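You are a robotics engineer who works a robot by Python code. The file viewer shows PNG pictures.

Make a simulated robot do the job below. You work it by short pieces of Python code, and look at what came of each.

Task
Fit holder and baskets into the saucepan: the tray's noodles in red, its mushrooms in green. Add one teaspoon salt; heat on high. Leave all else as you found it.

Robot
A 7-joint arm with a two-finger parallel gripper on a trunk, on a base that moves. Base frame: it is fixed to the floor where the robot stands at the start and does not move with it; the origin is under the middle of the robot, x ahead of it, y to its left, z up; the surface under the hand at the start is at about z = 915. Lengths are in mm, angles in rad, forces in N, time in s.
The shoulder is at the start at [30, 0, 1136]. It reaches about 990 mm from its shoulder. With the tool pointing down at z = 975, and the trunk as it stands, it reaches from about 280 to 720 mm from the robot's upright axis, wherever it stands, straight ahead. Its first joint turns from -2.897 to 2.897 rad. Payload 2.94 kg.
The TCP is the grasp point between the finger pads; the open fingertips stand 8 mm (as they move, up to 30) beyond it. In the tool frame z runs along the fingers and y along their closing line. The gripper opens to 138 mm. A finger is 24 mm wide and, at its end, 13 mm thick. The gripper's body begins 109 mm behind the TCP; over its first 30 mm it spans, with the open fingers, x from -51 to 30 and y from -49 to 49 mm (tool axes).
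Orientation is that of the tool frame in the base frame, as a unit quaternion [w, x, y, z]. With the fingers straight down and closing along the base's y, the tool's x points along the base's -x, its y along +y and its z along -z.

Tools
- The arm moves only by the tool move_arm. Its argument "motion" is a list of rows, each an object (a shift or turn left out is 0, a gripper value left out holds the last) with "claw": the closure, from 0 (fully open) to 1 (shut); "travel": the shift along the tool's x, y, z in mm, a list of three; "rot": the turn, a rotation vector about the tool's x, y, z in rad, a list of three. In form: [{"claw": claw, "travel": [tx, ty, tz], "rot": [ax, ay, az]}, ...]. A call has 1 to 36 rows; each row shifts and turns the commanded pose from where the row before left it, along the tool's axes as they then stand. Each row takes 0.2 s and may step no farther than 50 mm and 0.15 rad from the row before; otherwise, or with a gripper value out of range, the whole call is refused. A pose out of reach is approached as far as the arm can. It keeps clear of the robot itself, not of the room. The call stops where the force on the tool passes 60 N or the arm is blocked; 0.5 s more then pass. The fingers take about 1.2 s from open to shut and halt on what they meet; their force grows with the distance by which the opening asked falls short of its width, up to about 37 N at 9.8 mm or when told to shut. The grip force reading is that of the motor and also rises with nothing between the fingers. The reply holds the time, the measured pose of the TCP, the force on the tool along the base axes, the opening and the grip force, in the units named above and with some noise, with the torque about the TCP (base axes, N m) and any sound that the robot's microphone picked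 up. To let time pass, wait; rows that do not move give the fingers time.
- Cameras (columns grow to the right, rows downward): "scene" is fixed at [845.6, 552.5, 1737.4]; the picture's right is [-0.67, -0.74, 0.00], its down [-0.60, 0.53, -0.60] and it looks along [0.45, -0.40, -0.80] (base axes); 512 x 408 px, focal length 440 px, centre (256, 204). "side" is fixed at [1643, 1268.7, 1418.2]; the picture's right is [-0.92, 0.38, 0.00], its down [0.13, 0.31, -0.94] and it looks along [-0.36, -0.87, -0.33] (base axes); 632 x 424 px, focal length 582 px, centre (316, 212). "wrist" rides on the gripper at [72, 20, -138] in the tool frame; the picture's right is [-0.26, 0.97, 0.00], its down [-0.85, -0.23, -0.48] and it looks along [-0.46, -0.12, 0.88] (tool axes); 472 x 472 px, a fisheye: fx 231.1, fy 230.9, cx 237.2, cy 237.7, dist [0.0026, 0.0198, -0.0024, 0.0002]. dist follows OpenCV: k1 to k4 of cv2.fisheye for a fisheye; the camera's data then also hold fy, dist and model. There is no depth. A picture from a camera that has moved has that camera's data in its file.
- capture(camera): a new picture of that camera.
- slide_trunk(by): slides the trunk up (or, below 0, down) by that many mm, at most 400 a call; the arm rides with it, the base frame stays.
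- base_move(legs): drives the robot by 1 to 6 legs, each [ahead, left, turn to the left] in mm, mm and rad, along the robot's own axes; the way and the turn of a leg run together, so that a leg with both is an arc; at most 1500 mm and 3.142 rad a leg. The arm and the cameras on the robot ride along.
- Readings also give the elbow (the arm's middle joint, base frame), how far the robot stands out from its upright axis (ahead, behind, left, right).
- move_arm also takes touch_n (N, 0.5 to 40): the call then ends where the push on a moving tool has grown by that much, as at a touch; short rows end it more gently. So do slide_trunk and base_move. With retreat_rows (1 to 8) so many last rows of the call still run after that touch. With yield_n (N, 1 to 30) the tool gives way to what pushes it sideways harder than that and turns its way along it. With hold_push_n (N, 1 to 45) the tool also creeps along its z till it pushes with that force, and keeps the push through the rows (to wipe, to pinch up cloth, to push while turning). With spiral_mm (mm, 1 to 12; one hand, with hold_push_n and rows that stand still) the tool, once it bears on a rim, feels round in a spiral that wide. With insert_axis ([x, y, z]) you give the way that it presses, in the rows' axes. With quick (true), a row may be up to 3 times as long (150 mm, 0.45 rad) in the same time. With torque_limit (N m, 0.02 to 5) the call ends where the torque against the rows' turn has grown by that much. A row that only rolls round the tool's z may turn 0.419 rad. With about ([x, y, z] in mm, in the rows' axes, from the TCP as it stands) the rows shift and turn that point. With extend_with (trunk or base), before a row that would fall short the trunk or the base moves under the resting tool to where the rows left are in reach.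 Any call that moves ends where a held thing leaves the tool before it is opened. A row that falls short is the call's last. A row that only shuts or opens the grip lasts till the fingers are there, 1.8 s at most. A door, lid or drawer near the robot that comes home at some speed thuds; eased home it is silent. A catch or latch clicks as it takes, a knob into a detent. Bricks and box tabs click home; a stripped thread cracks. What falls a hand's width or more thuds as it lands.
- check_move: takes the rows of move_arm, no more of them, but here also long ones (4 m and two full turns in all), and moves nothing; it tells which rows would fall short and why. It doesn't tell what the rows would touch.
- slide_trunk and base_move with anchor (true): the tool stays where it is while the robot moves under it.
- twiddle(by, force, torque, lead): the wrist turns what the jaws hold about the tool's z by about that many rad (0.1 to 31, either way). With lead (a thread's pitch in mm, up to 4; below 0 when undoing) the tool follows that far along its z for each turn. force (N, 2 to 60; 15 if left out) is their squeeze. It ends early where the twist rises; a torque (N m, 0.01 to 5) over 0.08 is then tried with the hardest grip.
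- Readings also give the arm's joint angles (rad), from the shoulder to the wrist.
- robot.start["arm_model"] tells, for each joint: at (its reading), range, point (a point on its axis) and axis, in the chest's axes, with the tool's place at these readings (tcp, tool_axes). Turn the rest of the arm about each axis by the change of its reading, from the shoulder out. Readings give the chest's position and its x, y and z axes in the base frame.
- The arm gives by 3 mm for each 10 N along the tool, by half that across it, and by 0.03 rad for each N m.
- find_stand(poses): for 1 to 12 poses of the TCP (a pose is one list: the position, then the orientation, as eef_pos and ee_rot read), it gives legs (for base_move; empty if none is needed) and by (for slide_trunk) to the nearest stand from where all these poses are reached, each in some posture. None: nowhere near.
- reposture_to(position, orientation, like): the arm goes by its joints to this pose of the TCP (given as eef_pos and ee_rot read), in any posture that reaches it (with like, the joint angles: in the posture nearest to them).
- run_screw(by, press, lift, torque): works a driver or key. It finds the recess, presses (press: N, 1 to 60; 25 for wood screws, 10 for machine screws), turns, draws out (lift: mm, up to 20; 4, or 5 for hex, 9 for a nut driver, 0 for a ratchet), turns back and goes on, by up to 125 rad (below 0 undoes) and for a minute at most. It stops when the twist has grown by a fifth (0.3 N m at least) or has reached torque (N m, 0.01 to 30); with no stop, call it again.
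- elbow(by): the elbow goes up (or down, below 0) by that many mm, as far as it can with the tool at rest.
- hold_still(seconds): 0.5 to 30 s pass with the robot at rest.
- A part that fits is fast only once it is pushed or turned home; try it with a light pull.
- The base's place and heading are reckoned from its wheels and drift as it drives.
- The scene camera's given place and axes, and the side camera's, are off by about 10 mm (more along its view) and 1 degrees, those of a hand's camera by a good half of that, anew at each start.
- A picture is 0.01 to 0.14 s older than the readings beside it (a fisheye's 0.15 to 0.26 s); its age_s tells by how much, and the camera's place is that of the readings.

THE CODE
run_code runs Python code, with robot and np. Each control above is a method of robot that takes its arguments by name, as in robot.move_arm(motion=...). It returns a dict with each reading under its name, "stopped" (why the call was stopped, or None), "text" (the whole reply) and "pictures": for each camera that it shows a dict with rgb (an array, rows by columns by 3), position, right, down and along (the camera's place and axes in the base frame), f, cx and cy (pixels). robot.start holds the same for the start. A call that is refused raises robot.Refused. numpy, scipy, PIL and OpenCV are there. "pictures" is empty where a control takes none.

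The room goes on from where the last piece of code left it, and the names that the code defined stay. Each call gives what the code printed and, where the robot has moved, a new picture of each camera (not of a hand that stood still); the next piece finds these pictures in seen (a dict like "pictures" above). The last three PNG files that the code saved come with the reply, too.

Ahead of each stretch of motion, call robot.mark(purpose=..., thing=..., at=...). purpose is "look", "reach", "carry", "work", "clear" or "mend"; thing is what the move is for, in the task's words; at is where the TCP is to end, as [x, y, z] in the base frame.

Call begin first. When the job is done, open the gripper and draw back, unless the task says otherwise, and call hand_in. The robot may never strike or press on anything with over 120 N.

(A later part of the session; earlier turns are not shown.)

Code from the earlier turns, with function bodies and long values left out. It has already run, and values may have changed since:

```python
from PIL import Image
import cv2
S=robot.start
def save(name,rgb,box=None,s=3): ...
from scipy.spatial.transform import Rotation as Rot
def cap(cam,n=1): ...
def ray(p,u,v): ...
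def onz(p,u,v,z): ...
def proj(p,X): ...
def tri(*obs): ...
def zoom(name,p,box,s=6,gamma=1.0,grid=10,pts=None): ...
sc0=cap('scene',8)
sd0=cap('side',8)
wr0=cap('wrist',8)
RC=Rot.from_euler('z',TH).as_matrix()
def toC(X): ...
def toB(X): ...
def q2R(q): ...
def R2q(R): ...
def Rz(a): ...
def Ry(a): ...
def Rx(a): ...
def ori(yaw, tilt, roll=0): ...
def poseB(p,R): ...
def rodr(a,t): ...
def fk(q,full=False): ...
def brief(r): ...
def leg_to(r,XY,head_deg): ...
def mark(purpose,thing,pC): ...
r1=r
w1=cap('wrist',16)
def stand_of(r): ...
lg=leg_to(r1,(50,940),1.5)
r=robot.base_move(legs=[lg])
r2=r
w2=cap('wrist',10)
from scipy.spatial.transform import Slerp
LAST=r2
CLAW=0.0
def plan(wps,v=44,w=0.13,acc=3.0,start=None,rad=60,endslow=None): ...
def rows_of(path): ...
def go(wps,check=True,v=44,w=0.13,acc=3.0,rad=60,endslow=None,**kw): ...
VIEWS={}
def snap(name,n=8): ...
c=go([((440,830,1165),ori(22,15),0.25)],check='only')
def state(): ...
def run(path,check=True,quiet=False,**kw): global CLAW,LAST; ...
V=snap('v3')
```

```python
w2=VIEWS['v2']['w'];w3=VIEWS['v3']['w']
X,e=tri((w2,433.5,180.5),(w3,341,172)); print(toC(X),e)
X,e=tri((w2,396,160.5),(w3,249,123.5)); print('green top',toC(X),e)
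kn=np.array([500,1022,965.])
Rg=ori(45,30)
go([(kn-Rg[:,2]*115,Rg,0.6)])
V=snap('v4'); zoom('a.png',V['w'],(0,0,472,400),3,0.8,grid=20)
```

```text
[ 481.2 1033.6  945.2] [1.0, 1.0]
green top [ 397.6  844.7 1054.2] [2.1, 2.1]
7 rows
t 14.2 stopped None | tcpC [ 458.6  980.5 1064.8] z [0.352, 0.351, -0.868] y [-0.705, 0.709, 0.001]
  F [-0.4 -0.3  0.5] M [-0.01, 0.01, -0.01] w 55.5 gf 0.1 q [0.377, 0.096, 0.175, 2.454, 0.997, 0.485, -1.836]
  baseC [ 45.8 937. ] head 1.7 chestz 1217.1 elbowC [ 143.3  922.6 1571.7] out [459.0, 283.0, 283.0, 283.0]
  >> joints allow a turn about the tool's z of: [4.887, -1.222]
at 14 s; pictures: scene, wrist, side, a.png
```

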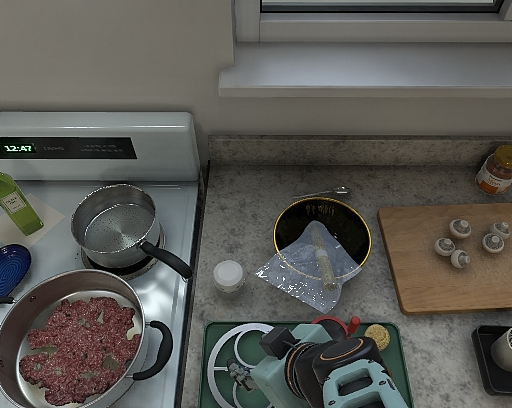

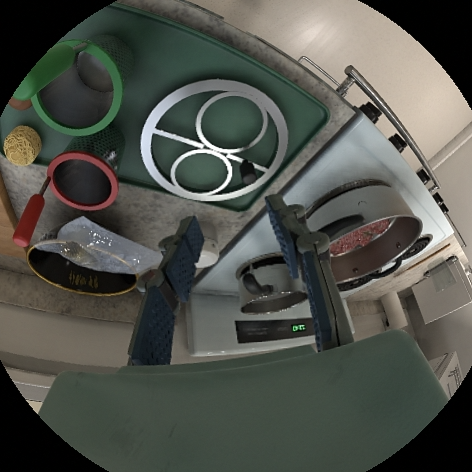

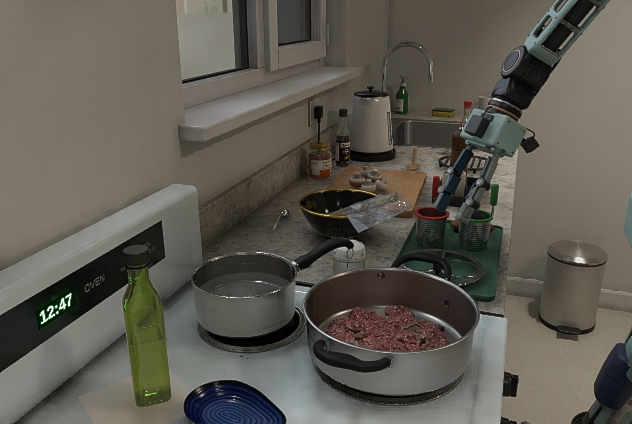

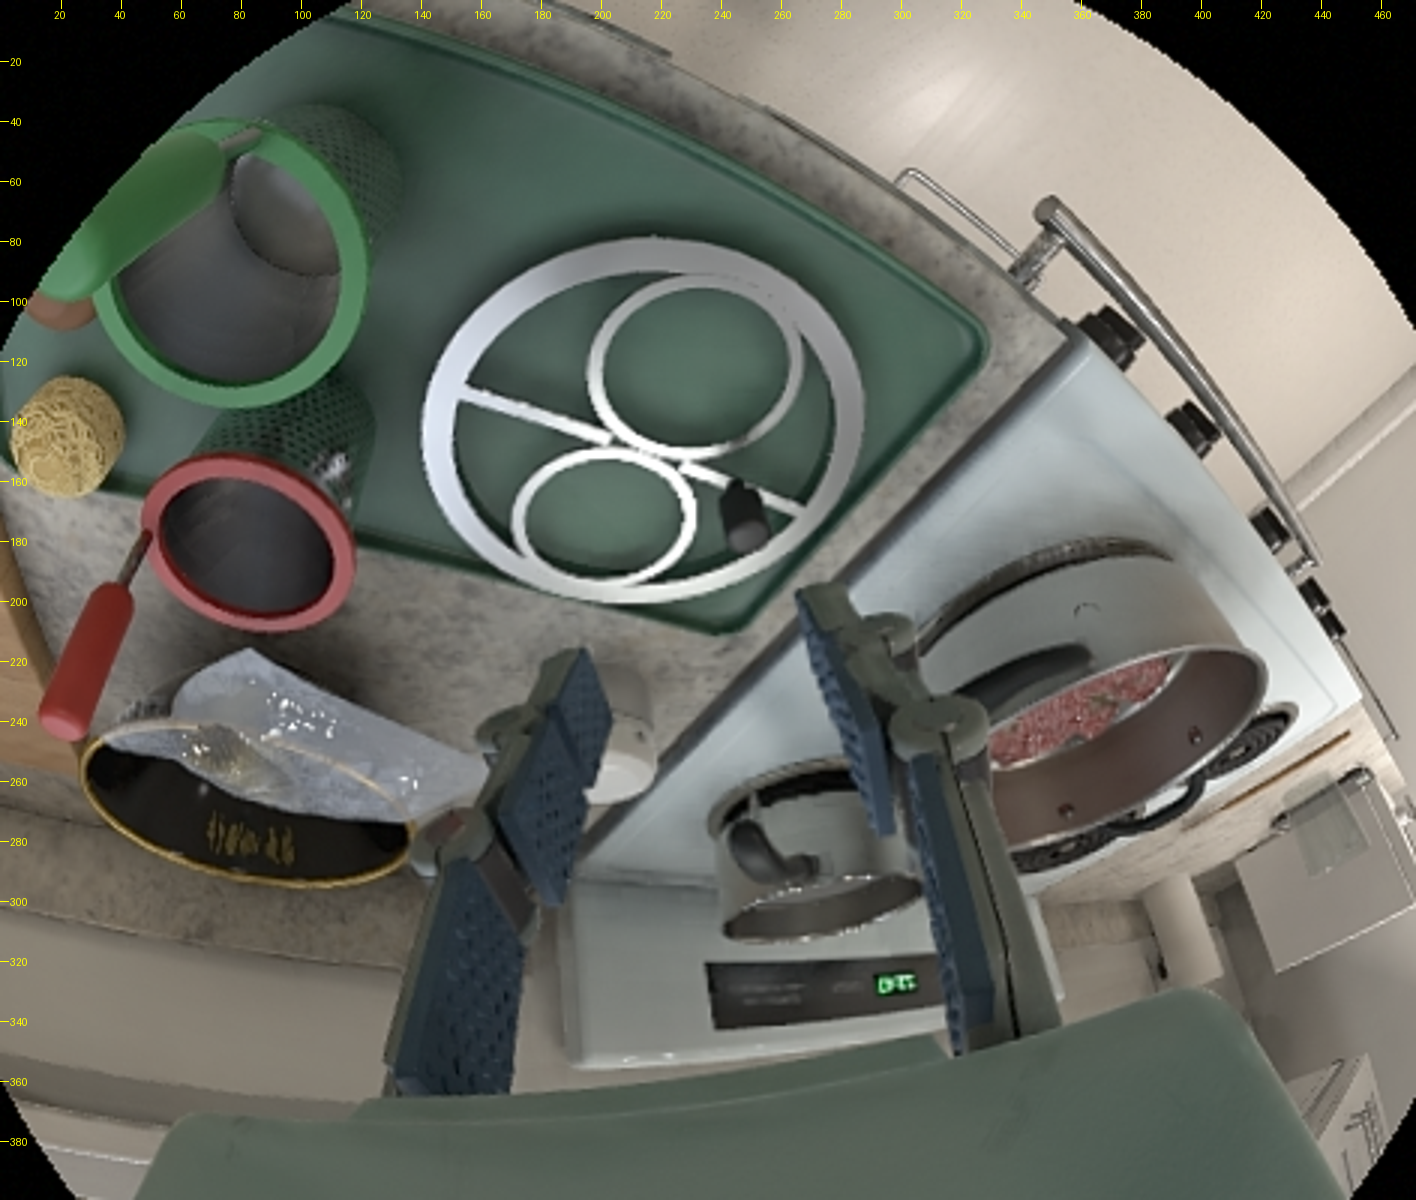

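```python
def camC(p):
    c=dict(p); 
    M=np.stack([toC(p['right']),toC(p['down']),toC(p['along'])],1); U,_,Vt=np.linalg.svd(M); M=U@Vt
    c['position']=toC(p['position']); c['right'],c['down'],c['along']=M.T
    return c
def camM(c): return np.stack([c['right'],c['down'],c['along']],1)
def setcam(c,pos,M):
    c=dict(c); c['position']=pos; c['right'],c['down'],c['along']=M.T; return c
for k,V in VIEWS.items():
    c=camC(V['w']); print(k,V['R'].T@(c['position']-V['p']),np.round(Rot.from_matrix(V['R'].T@camM(c)).as_rotvec(),4).tolist())
def ortho(c,z,X0,X1,Y0,Y1,res=1.0):
    Xs=np.arange(X1,X0,-res);Ys=np.arange(Y1,Y0,-res)
    G=np.stack(np.meshgrid(Xs,Ys,indexing='ij')+(np.full((len(Xs),len(Ys)),z),) if isinstance(np.meshgrid(Xs,Ys),tuple) else np.meshgrid(Xs,Ys,indexing='ij')+[np.full((len(Xs),len(Ys)),z)],-1)
    uv=proj(c,G.reshape(-1,3)).reshape(len(Xs),len(Ys),2).astype(np.float32)
    return cv2.remap(c['rgb'],uv[...,0],uv[...,1],cv2.INTER_CUBIC)
ims=[ortho(camC(c),915,340,1020,400,1150) for c in (sc0,VIEWS['v2']['w'],VIEWS['v3']['w'],VIEWS['v4']['w'])]
Image.fromarray(np.vstack([np.hstack(ims[:2]),np.hstack(ims[2:])])).save('a.png')
def multi(name,items,s=6,gamma=0.6,grid=10,cols=None):
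    L=[]
    for it in items:
        zoom('_t.jpg'.replace('jpg','bmp'),it[0],it[1],s,gamma,grid,it[2] if len(it)>2 else None); L.append(Image.open('_t.bmp').copy())
    cols=cols or len(L); W=max(i.width for i in L);H=max(i.height for i in L)
    im=Image.new('RGB',(W*cols,H*((len(L)+cols-1)//cols)))
    for k,i in enumerate(L): im.paste(i,(k%cols*W,k//cols*H))
    im.save(name)
w4=VIEWS['v4']['w']
multi('b.png',[(w2,(85,230,165,340)),(w2,(315,180,395,290))],9)
multi('c.png',[(w4,(140,205,220,315)),(w4,(250,180,330,290))],9)
```

```text
v2 [  72.7   19.7 -138.1] [-0.3439, -0.4532, 1.7955]
v3 [  71.4   21.5 -138.7] [-0.3432, -0.4508, 1.7917]
v4 [  72.4   20.2 -137. ] [-0.3459, -0.4506, 1.7929]
at 14 s; pictures: a.png, b.png, c.png
```

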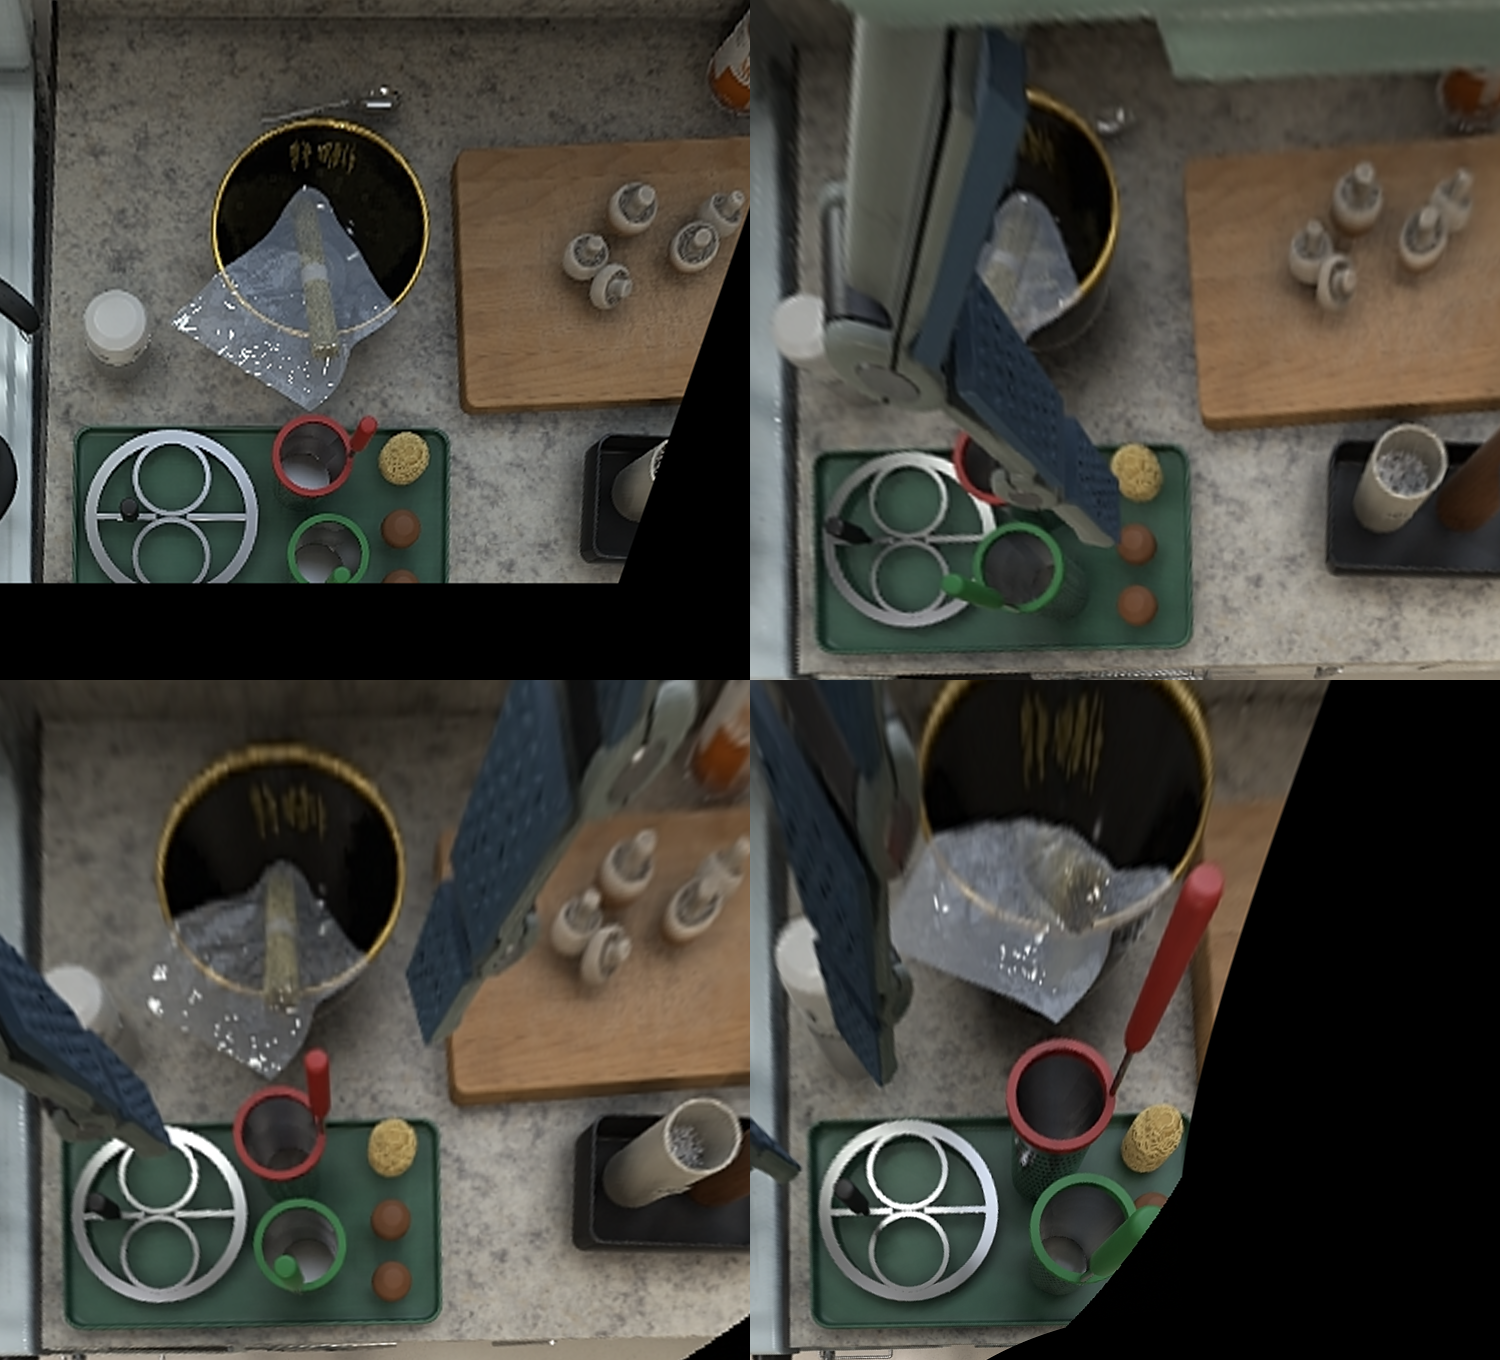

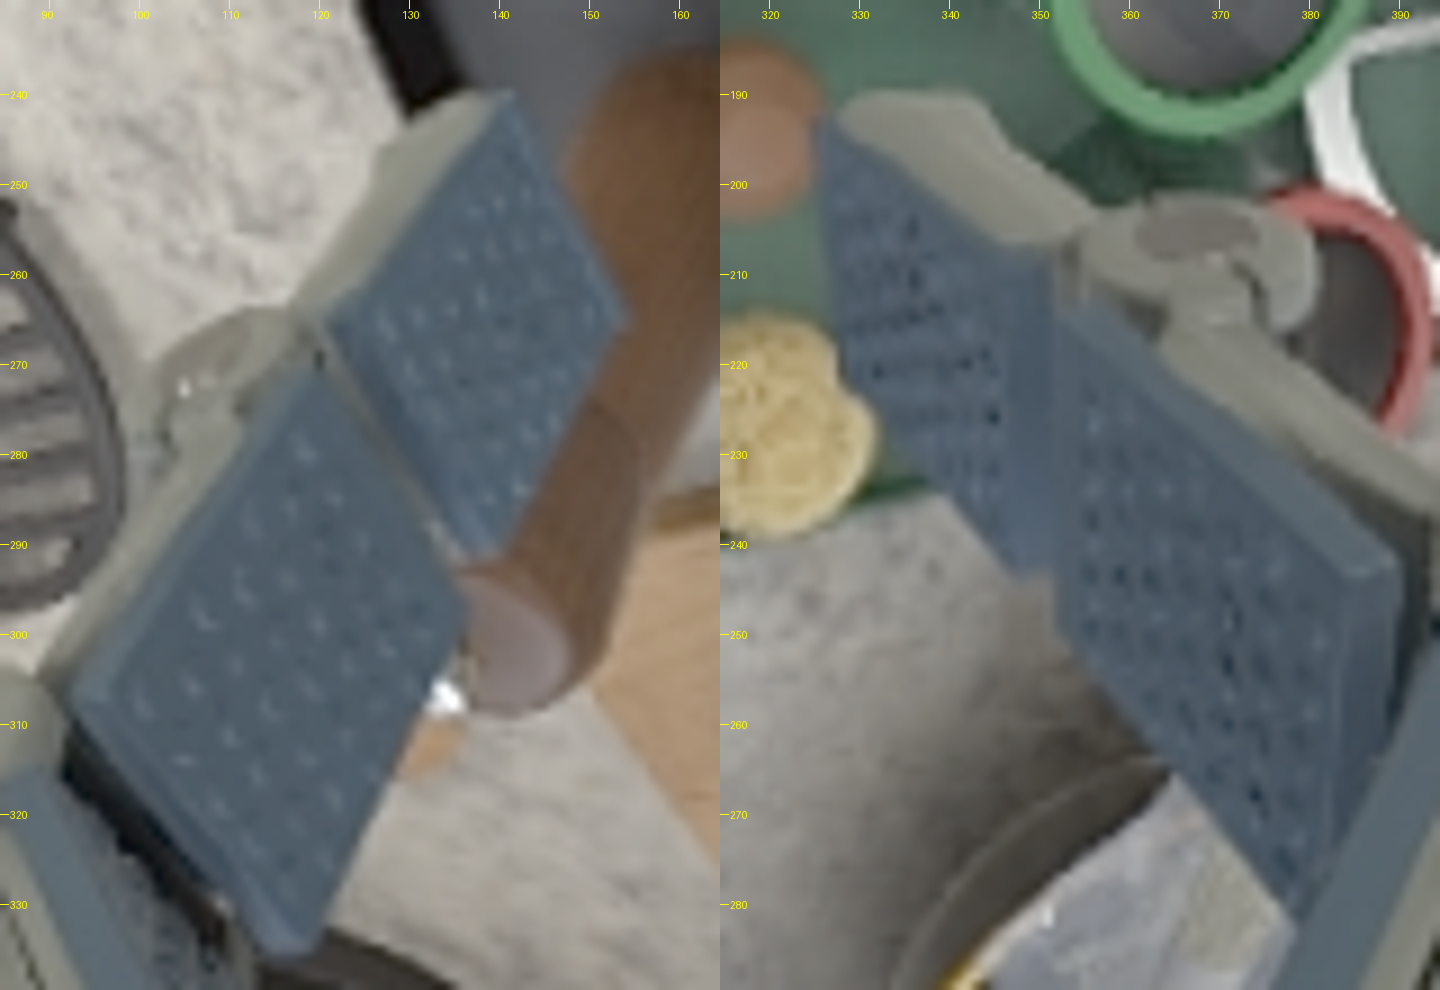

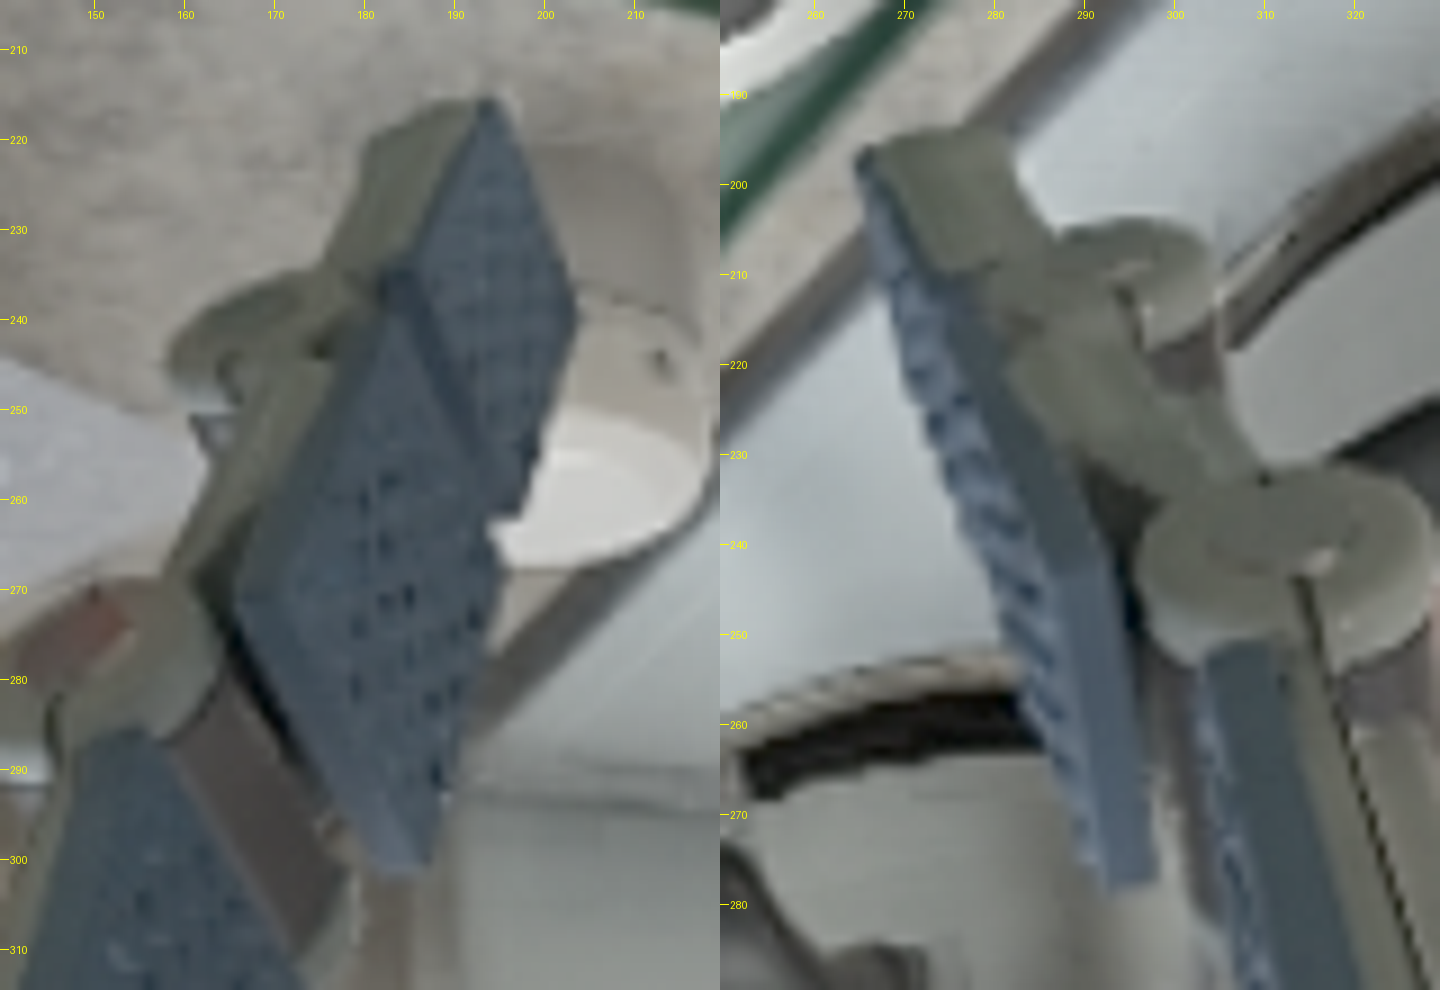

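```python
from scipy.optimize import least_squares
from scipy import ndimage as ndi
MOUNTS=[]
def addmount(w,p,R):
    c=camC(w); MOUNTS.append((R.T@(c['position']-p),R.T@camM(c)))
addmount(wr0,toC(S['eef_pos']),RC.T@q2R(S['ee_rot'])); addmount(w1,toC(r1['eef_pos']),RC.T@q2R(r1['ee_rot']))
for V in VIEWS.values(): addmount(V['w'],V['p'],V['R'])
def mountnom(): return np.mean([m[0] for m in MOUNTS],0),Rot.from_matrix(np.array([m[1] for m in MOUNTS])).mean().as_matrix()
Mp,MR=mountnom(); print(Mp,MR.round(3).tolist())
def tcp_of(w):
    c=camC(w); R=camM(c)@MR.T; return c['position']-R@Mp,R
CAL=dict(w=np.zeros(6),sc=np.array([-18,10,0,0,0,0.]),sd=np.array([-18,10,0,0,0,0.]))
def corr(c,d):
    M=camM(c); return setcam(c,c['position']+M@d[:3],M@Rot.from_rotvec(d[3:]/1000).as_matrix())
CAL['sc'][:3]=camM(camC(sc0)).T@[-17,10,0]; CAL['sd'][:3]=camM(camC(sd0)).T@[-17,10,0]
def W(name): return corr(camC(VIEWS[name]['w']),CAL['w'])
def SC(name=None): return corr(camC(VIEWS[name]['sc'] if name else sc0),CAL['sc'])
def SD(name=None): return corr(camC(VIEWS[name]['sd'] if name else sd0),CAL['sd'])
def toolcam(d=None,img=None): return corr(setcam(img or w4,Mp,MR),CAL['w'] if d is None else d)
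def match(ca,cb,z,box=(350,1000,330,1110),hw=14,sr=9,step=16,thr=0.8,s1=1.5):
    X0,X1,Y0,Y1=box
    def prep(c):
        o=ortho(c,z,*box).astype(np.float32); g=np.log(o.mean(2)+5)
        sat=(o.max(2)-o.min(2))/(o.max(2)+1); ok=(sat<0.2)&(o[...,0]>=o[...,2]-6)&(o.mean(2)>55)
        return ndi.gaussian_filter(g,s1)-ndi.gaussian_filter(g,6),ok
    A,ma=prep(ca);B,mb=prep(cb);out=[]
    for i in range(hw+sr+4,A.shape[0]-hw-sr-4,step):
        for j in range(hw+sr+4,A.shape[1]-hw-sr-4,step):
            h=hw+4
            if ma[i-h:i+h+1,j-h:j+h+1].mean()<0.97 or mb[i-h:i+h+1,j-h:j+h+1].mean()<0.97: continue
            T=A[i-hw:i+hw+1,j-hw:j+hw+1]
            if T.std()>0.075 or T.std()<0.015: continue
            m=cv2.matchTemplate(B[i-hw-sr:i+hw+sr+1,j-hw-sr:j+hw+sr+1],T,cv2.TM_CCOEFF_NORMED)
            a,b_=np.unravel_index(m.argmax(),m.shape)
            if m[a,b_]<thr or a in(0,2*sr) or b_ in(0,2*sr): continue
            da=0.5*(m[a-1,b_]-m[a+1,b_])/(m[a-1,b_]-2*m[a,b_]+m[a+1,b_]); db=0.5*(m[a,b_-1]-m[a,b_+1])/(m[a,b_-1]-2*m[a,b_]+m[a,b_+1])
            Pa=np.array([X1-i,Y1-j,z]);Pb=Pa-np.array([a+da-sr,b_+db-sr,0])
            out.append(np.r_[proj(ca,Pa)[0],proj(cb,Pb)[0],Pa[:2],(Pb-Pa)[:2]])
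    return np.array(out)
cams={'sc':SC(),'v2':W('v2'),'v3':W('v3'),'v4':W('v4')}
MT={}
for a,b_ in [('sc','v2'),('sc','v3'),('sc','v4'),('v2','v3'),('v3','v4')]:
    m=match(cams[a],cams[b_],915); MT[a,b_]=m; print(a,b_,len(m),(m[:,4:].mean(0),m[:,4:].std(0)) if len(m) else '')
for w_,z in ((138,8),(55.5,26)):
    print(w_,proj(toolcam(),np.array([[12,-w_/2,z],[-12,-w_/2,z],[12,w_/2,z],[-12,w_/2,z]])).round(1).tolist())
multi('a.png',[(w3,(195,95,365,235))],8,0.8)
multi('b.png',[(w4,(130,70,300,210))],8,0.8)
multi('c.png',[(w2,(340,120,450,225))],10,0.8)
```

```text
[  72.3   20.  -137.6] [[-0.261, -0.85, -0.457], [0.965, -0.229, -0.125], [0.001, -0.474, 0.88]]
sc v2 70 (array([548.5, 677.7,   0.1,  -4.9]), array([80.8, 56.8,  2.4,  1.9]))
sc v3 96 (array([603. , 782.2,   1.8,   0.1]), array([125. , 171.6,   6. ,   1.7]))
sc v4 16 (array([618. , 946. ,  -1.1,   1. ]), array([ 11.6, 113.8,   3.2,   1. ]))
v2 v3 131 (array([484.9, 633.4,   5.1,   4.9]), array([ 98.4, 103. ,   0.3,   0.3]))
v3 v4 14 (array([625.6, 908.1,   1.8,   2.4]), array([15.3, 90.8,  0.2,  0.4]))
138 [[145.3, 241.1], [158.0, 266.3], [328.6, 195.7], [331.5, 226.0]]
55.5 [[198.4, 217.9], [208.0, 243.8], [268.4, 200.2], [274.6, 228.0]]
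at 14 s; pictures: a.png, b.png, c.png
```

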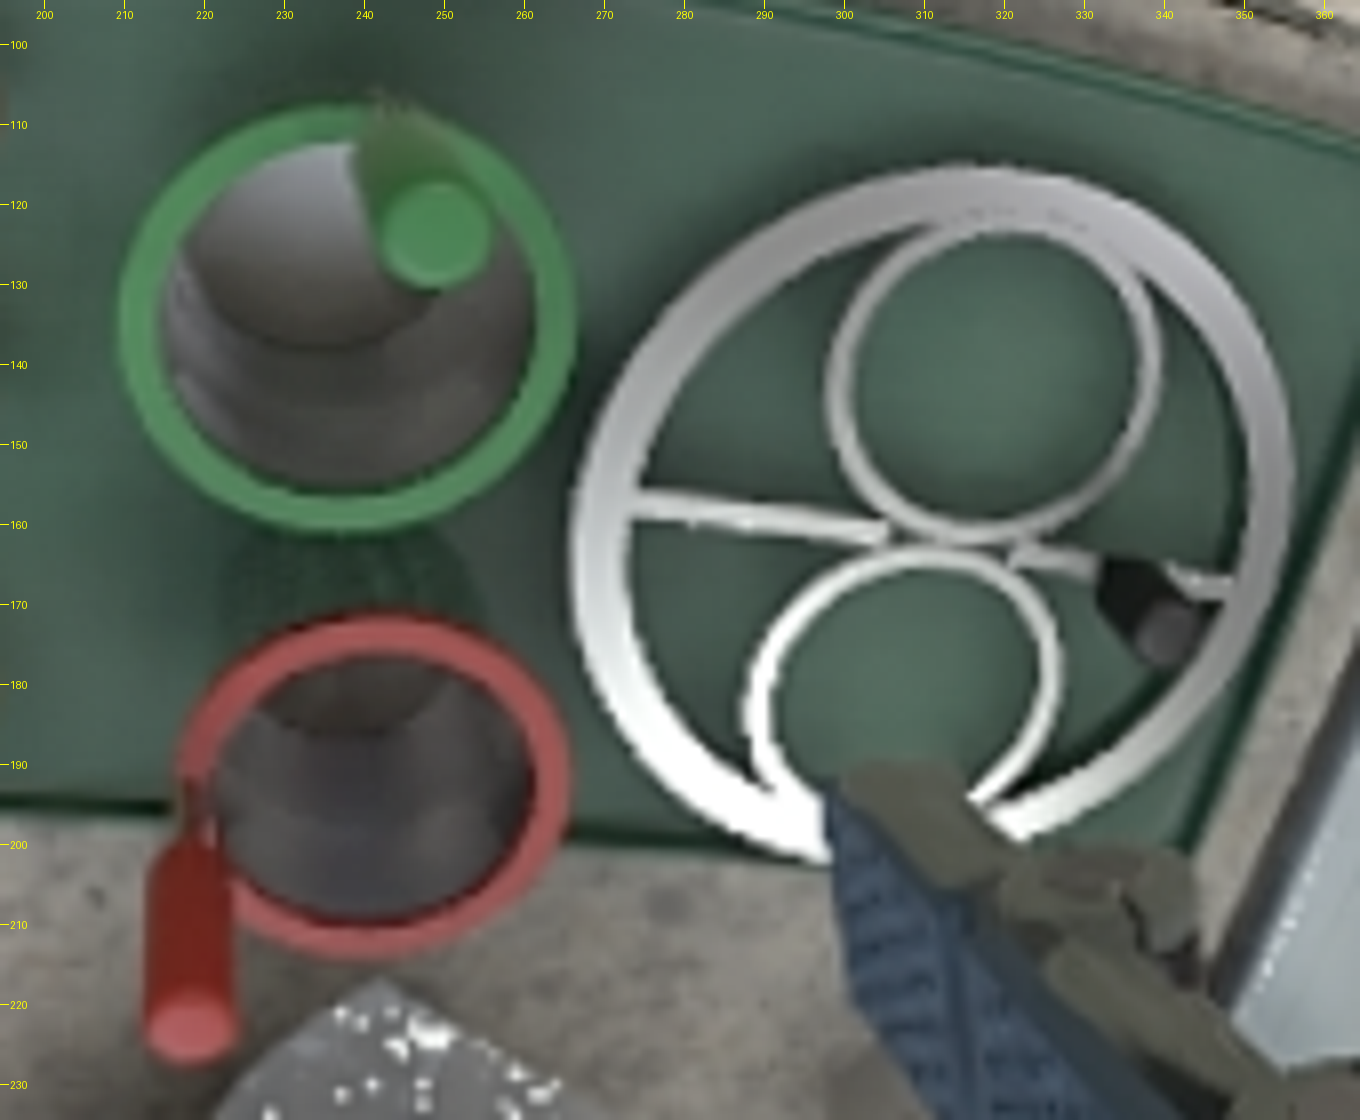

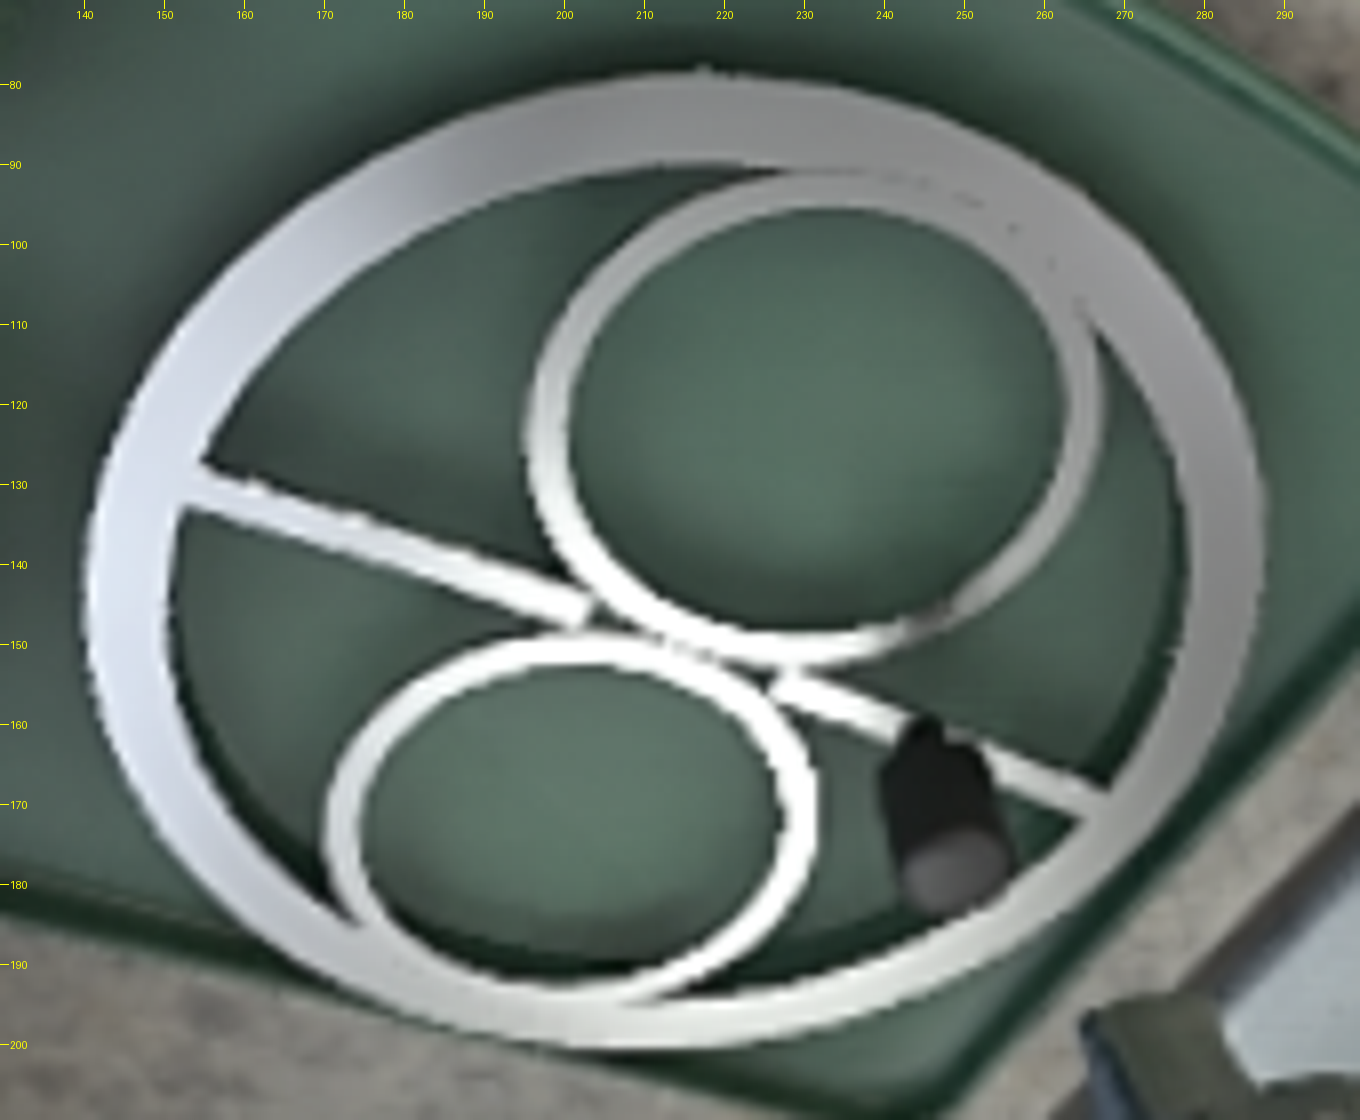

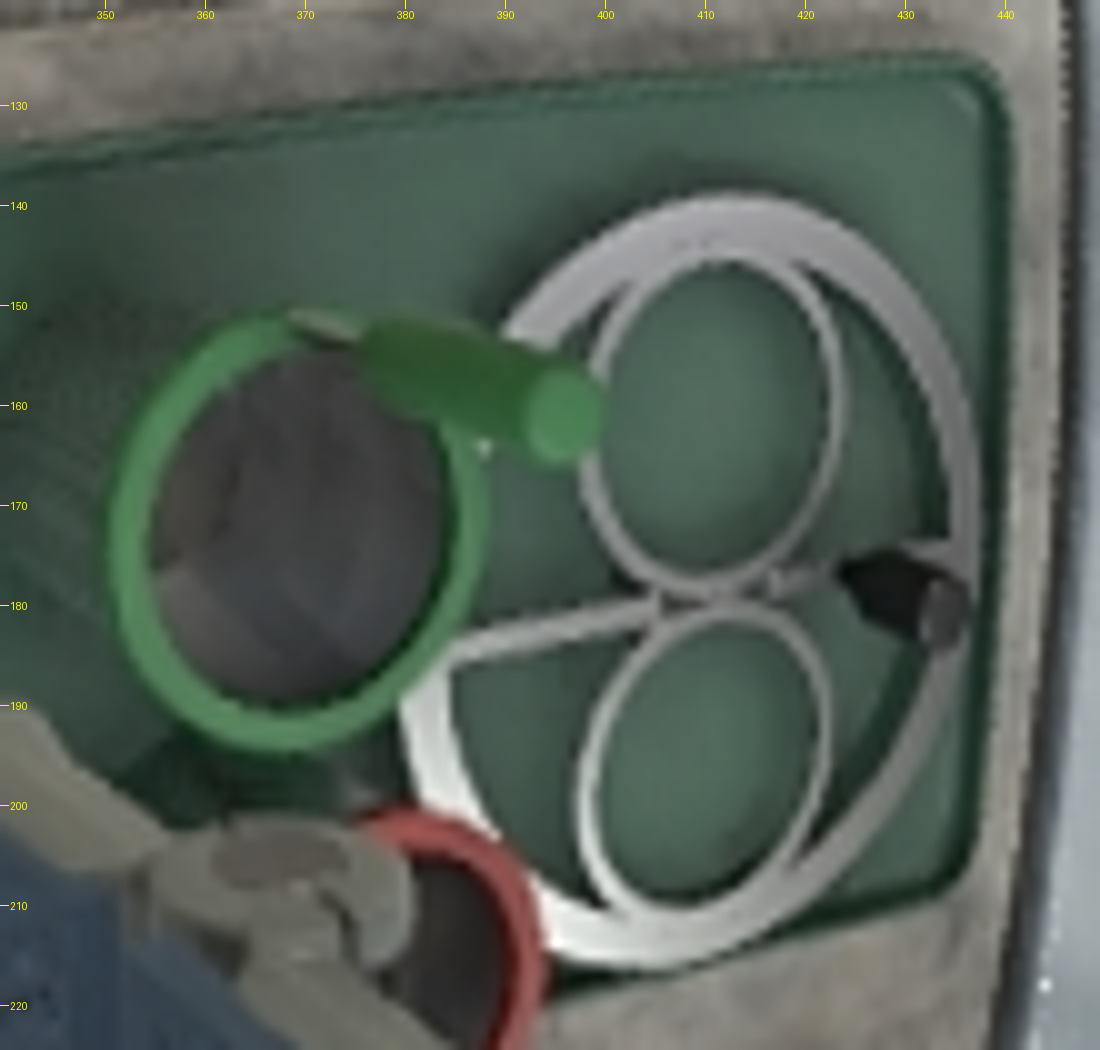

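```python
PTS={'knob':{'sc':(231.3,361.8),'v2':(433.6,180.8),'v3':(340.7,173.8),'v4':(249.0,178.4)},
'gtop':{'sc':(351.3,401.6),'sd':(494.7,184.4),'v2':(395.7,161.1),'v3':(249.0,123.8)},
'rtop':{'sc':(355.3,320),'sd':(435.7,176.3),'v3':(218.2,223.0),'v4':(20.5,240)},
'hc':{'sc':(254.2,368),'v2':(410.5,179.4),'v3':(313.3,162.7),'v4':(215,150.7)},
'bar-':{'sc':(295.2,368.7),'v3':(273.6,157.3),'v4':(153.3,130),'sd':(444.2,250.3)},
'bar+':{'sc':(213.2,368),'v3':(348.3,168),'v4':(266.4,170.3)},
'grim':{'sd':(474.6,214.2),'v2':(369.3,172.3),'v3':(237.8,134.5)},
'rrim':{'sc':(328.3,335.5),'sd':(431.3,212.2),'v3':(241.2,193.3)},
}
FING=[(138,1,-1,141.3,239.3),(138,-1,-1,154.4,264.8),(138,1,1,325,192.7),(138,-1,1,328,222.5),(55.2,1,-1,194.4,215),(55.2,-1,-1,203.8,240.3),(55.2,1,1,264.3,196.5),(103.5,1,1,297,192.3),(103.5,-1,1,301,220)]
def rays(c,uv):
    uv=np.atleast_2d(np.array(uv,float))
    x=(uv[:,0]-c['cx'])/c['f']; y=(uv[:,1]-c['cy'])/c.get('fy',c['f'])
    if c.get('model')=='fisheye':
        td=np.hypot(x,y)+1e-12; th=td.copy(); k=c['dist']
        for _ in range(12): th=td/(1+k[0]*th**2+k[1]*th**4+k[2]*th**6+k[3]*th**8)
        d=np.stack([np.sin(th)*x/td,np.sin(th)*y/td,np.cos(th)],1)
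    else:
        d=np.stack([x,y,np.ones_like(x)],1); d/=np.linalg.norm(d,axis=1)[:,None]
    return d@camM(c).T
def ray(c,u,v): return np.array(c['position'],float),rays(c,[(u,v)])[0]
def onzs(c,uv,z):
    d=rays(c,uv); return c['position']+d*((z-c['position'][2])/d[:,2])[:,None]
RAW={'sc':camC(sc0),'sd':camC(sd0)}
ZC=915.; FX=np.array([12,20,27.]); ZSIG=2.0
def allcams(x):
    for k in VIEWS:
        if k not in RAW: RAW[k]=camC(VIEWS[k]['w'])
    return {k:corr(c,x[6:12] if k=='sc' else x[12:18] if k=='sd' else x[:6]) for k,c in RAW.items()}
EXTRA=[]
def res(x,verbose=False):
    C=allcams(x);out=[]
    for (a,b_),m in MT.items():
        if len(m)==0: continue
        e=(proj(C[b_],onzs(C[a],m[:,:2],x[18]))-m[:,2:4]); out.append(e.ravel()/0.3*min(1,np.sqrt(30/len(m))))
        if verbose: print(a,b_,len(m),round(float(np.median(np.abs(e))),2),end=' | ')
    for n,o in PTS.items():
        X,_=tri(*[(C[k],*uv) for k,uv in o.items()])
        e=np.array([proj(C[k],X)[0]-uv for k,uv in o.items()]); out.append(e.ravel()/0.6)
        if verbose: print('\n',n,X,np.abs(e).max().round(1),end='')
    tc=toolcam(x[:6]); zt={138:8,103.5:x[20],55.2:x[21]}
    e=np.array([proj(tc,np.array([sx*x[19],sy*w/2,zt[w]]))[0]-(u,v) for w,sx,sy,u,v in FING]); out.append(e.ravel()/0.7)
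    if verbose: print('\nfing',np.abs(e).max(),x[18:])
    for f in EXTRA: out.append(f(C,x,verbose))
    out+= [x[:3]/5,x[3:6]/10,x[6:9]/25,x[9:12]/25,x[12:15]/25,x[15:18]/25,[(x[18]-915)/ZSIG,(x[19]-12)/0.5]]
    return np.concatenate(out)
def BA():
    global ZC,FX
    x=np.r_[CAL['w'],CAL['sc'],CAL['sd'],ZC,FX]
    s=least_squares(res,x,loss='soft_l1'); x=s.x
    CAL['w'],CAL['sc'],CAL['sd'],ZC,FX=x[:6],x[6:12],x[12:18],x[18],x[19:]
    res(x,True); print(CAL); print('sig',np.sqrt(np.diag(np.linalg.inv(s.jac.T@s.jac))))
BA()
multi('a.png',[(sc0,(0,100,215,200)),(sd0,(0,175,215,340))],6,0.8,cols=1)
multi('b.png',[(w4,(180,240,360,365))],8,0.7)
multi('c.png',[(w3,(295,230,470,345))],8,0.7)
```

```text
sc v2 70 0.1 | sc v3 96 0.14 | sc v4 16 0.27 | v2 v3 131 0.18 | v3 v4 14 0.67 | 
 knob [ 480.4 1028.2  958.4] 0.9
 gtop [ 395.4  844.7 1062.6] 0.9
 rtop [ 519.   823.5 1063.2] 1.8
 hc [481.1 987.7 925.1] 0.7
 bar- [479.3 912.8 929.8] 1.0
 bar+ [ 479.  1061.7  927.6] 0.4
 grim [428.6 842.3 991.4] 0.8
 rrim [518.6 858.4 991.6] 0.3
fing 6.098095889939401 [911.2  12.4  24.9  31. ]
{'w': array([ 2.5,  2. , -6.9,  5.1, -7.7, 11. ]), 'sc': array([ -3.5,   8.8, -16.5,  -5.9,  -9.4,  -9.8]), 'sd': array([ -0.2,   8. , -15.9,  -7.1,   6.1,   1.1])}
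sig [ 0.5  0.5  0.8  1.5  1.4  0.9  2.8  2.6  1.6  2.8  3.4  1.5 19.1 20.4 14.8 15.6 15.  10.1  1.2  0.3  2.   1.5]
at 14 s; pictures: a.png, b.png, c.png
```

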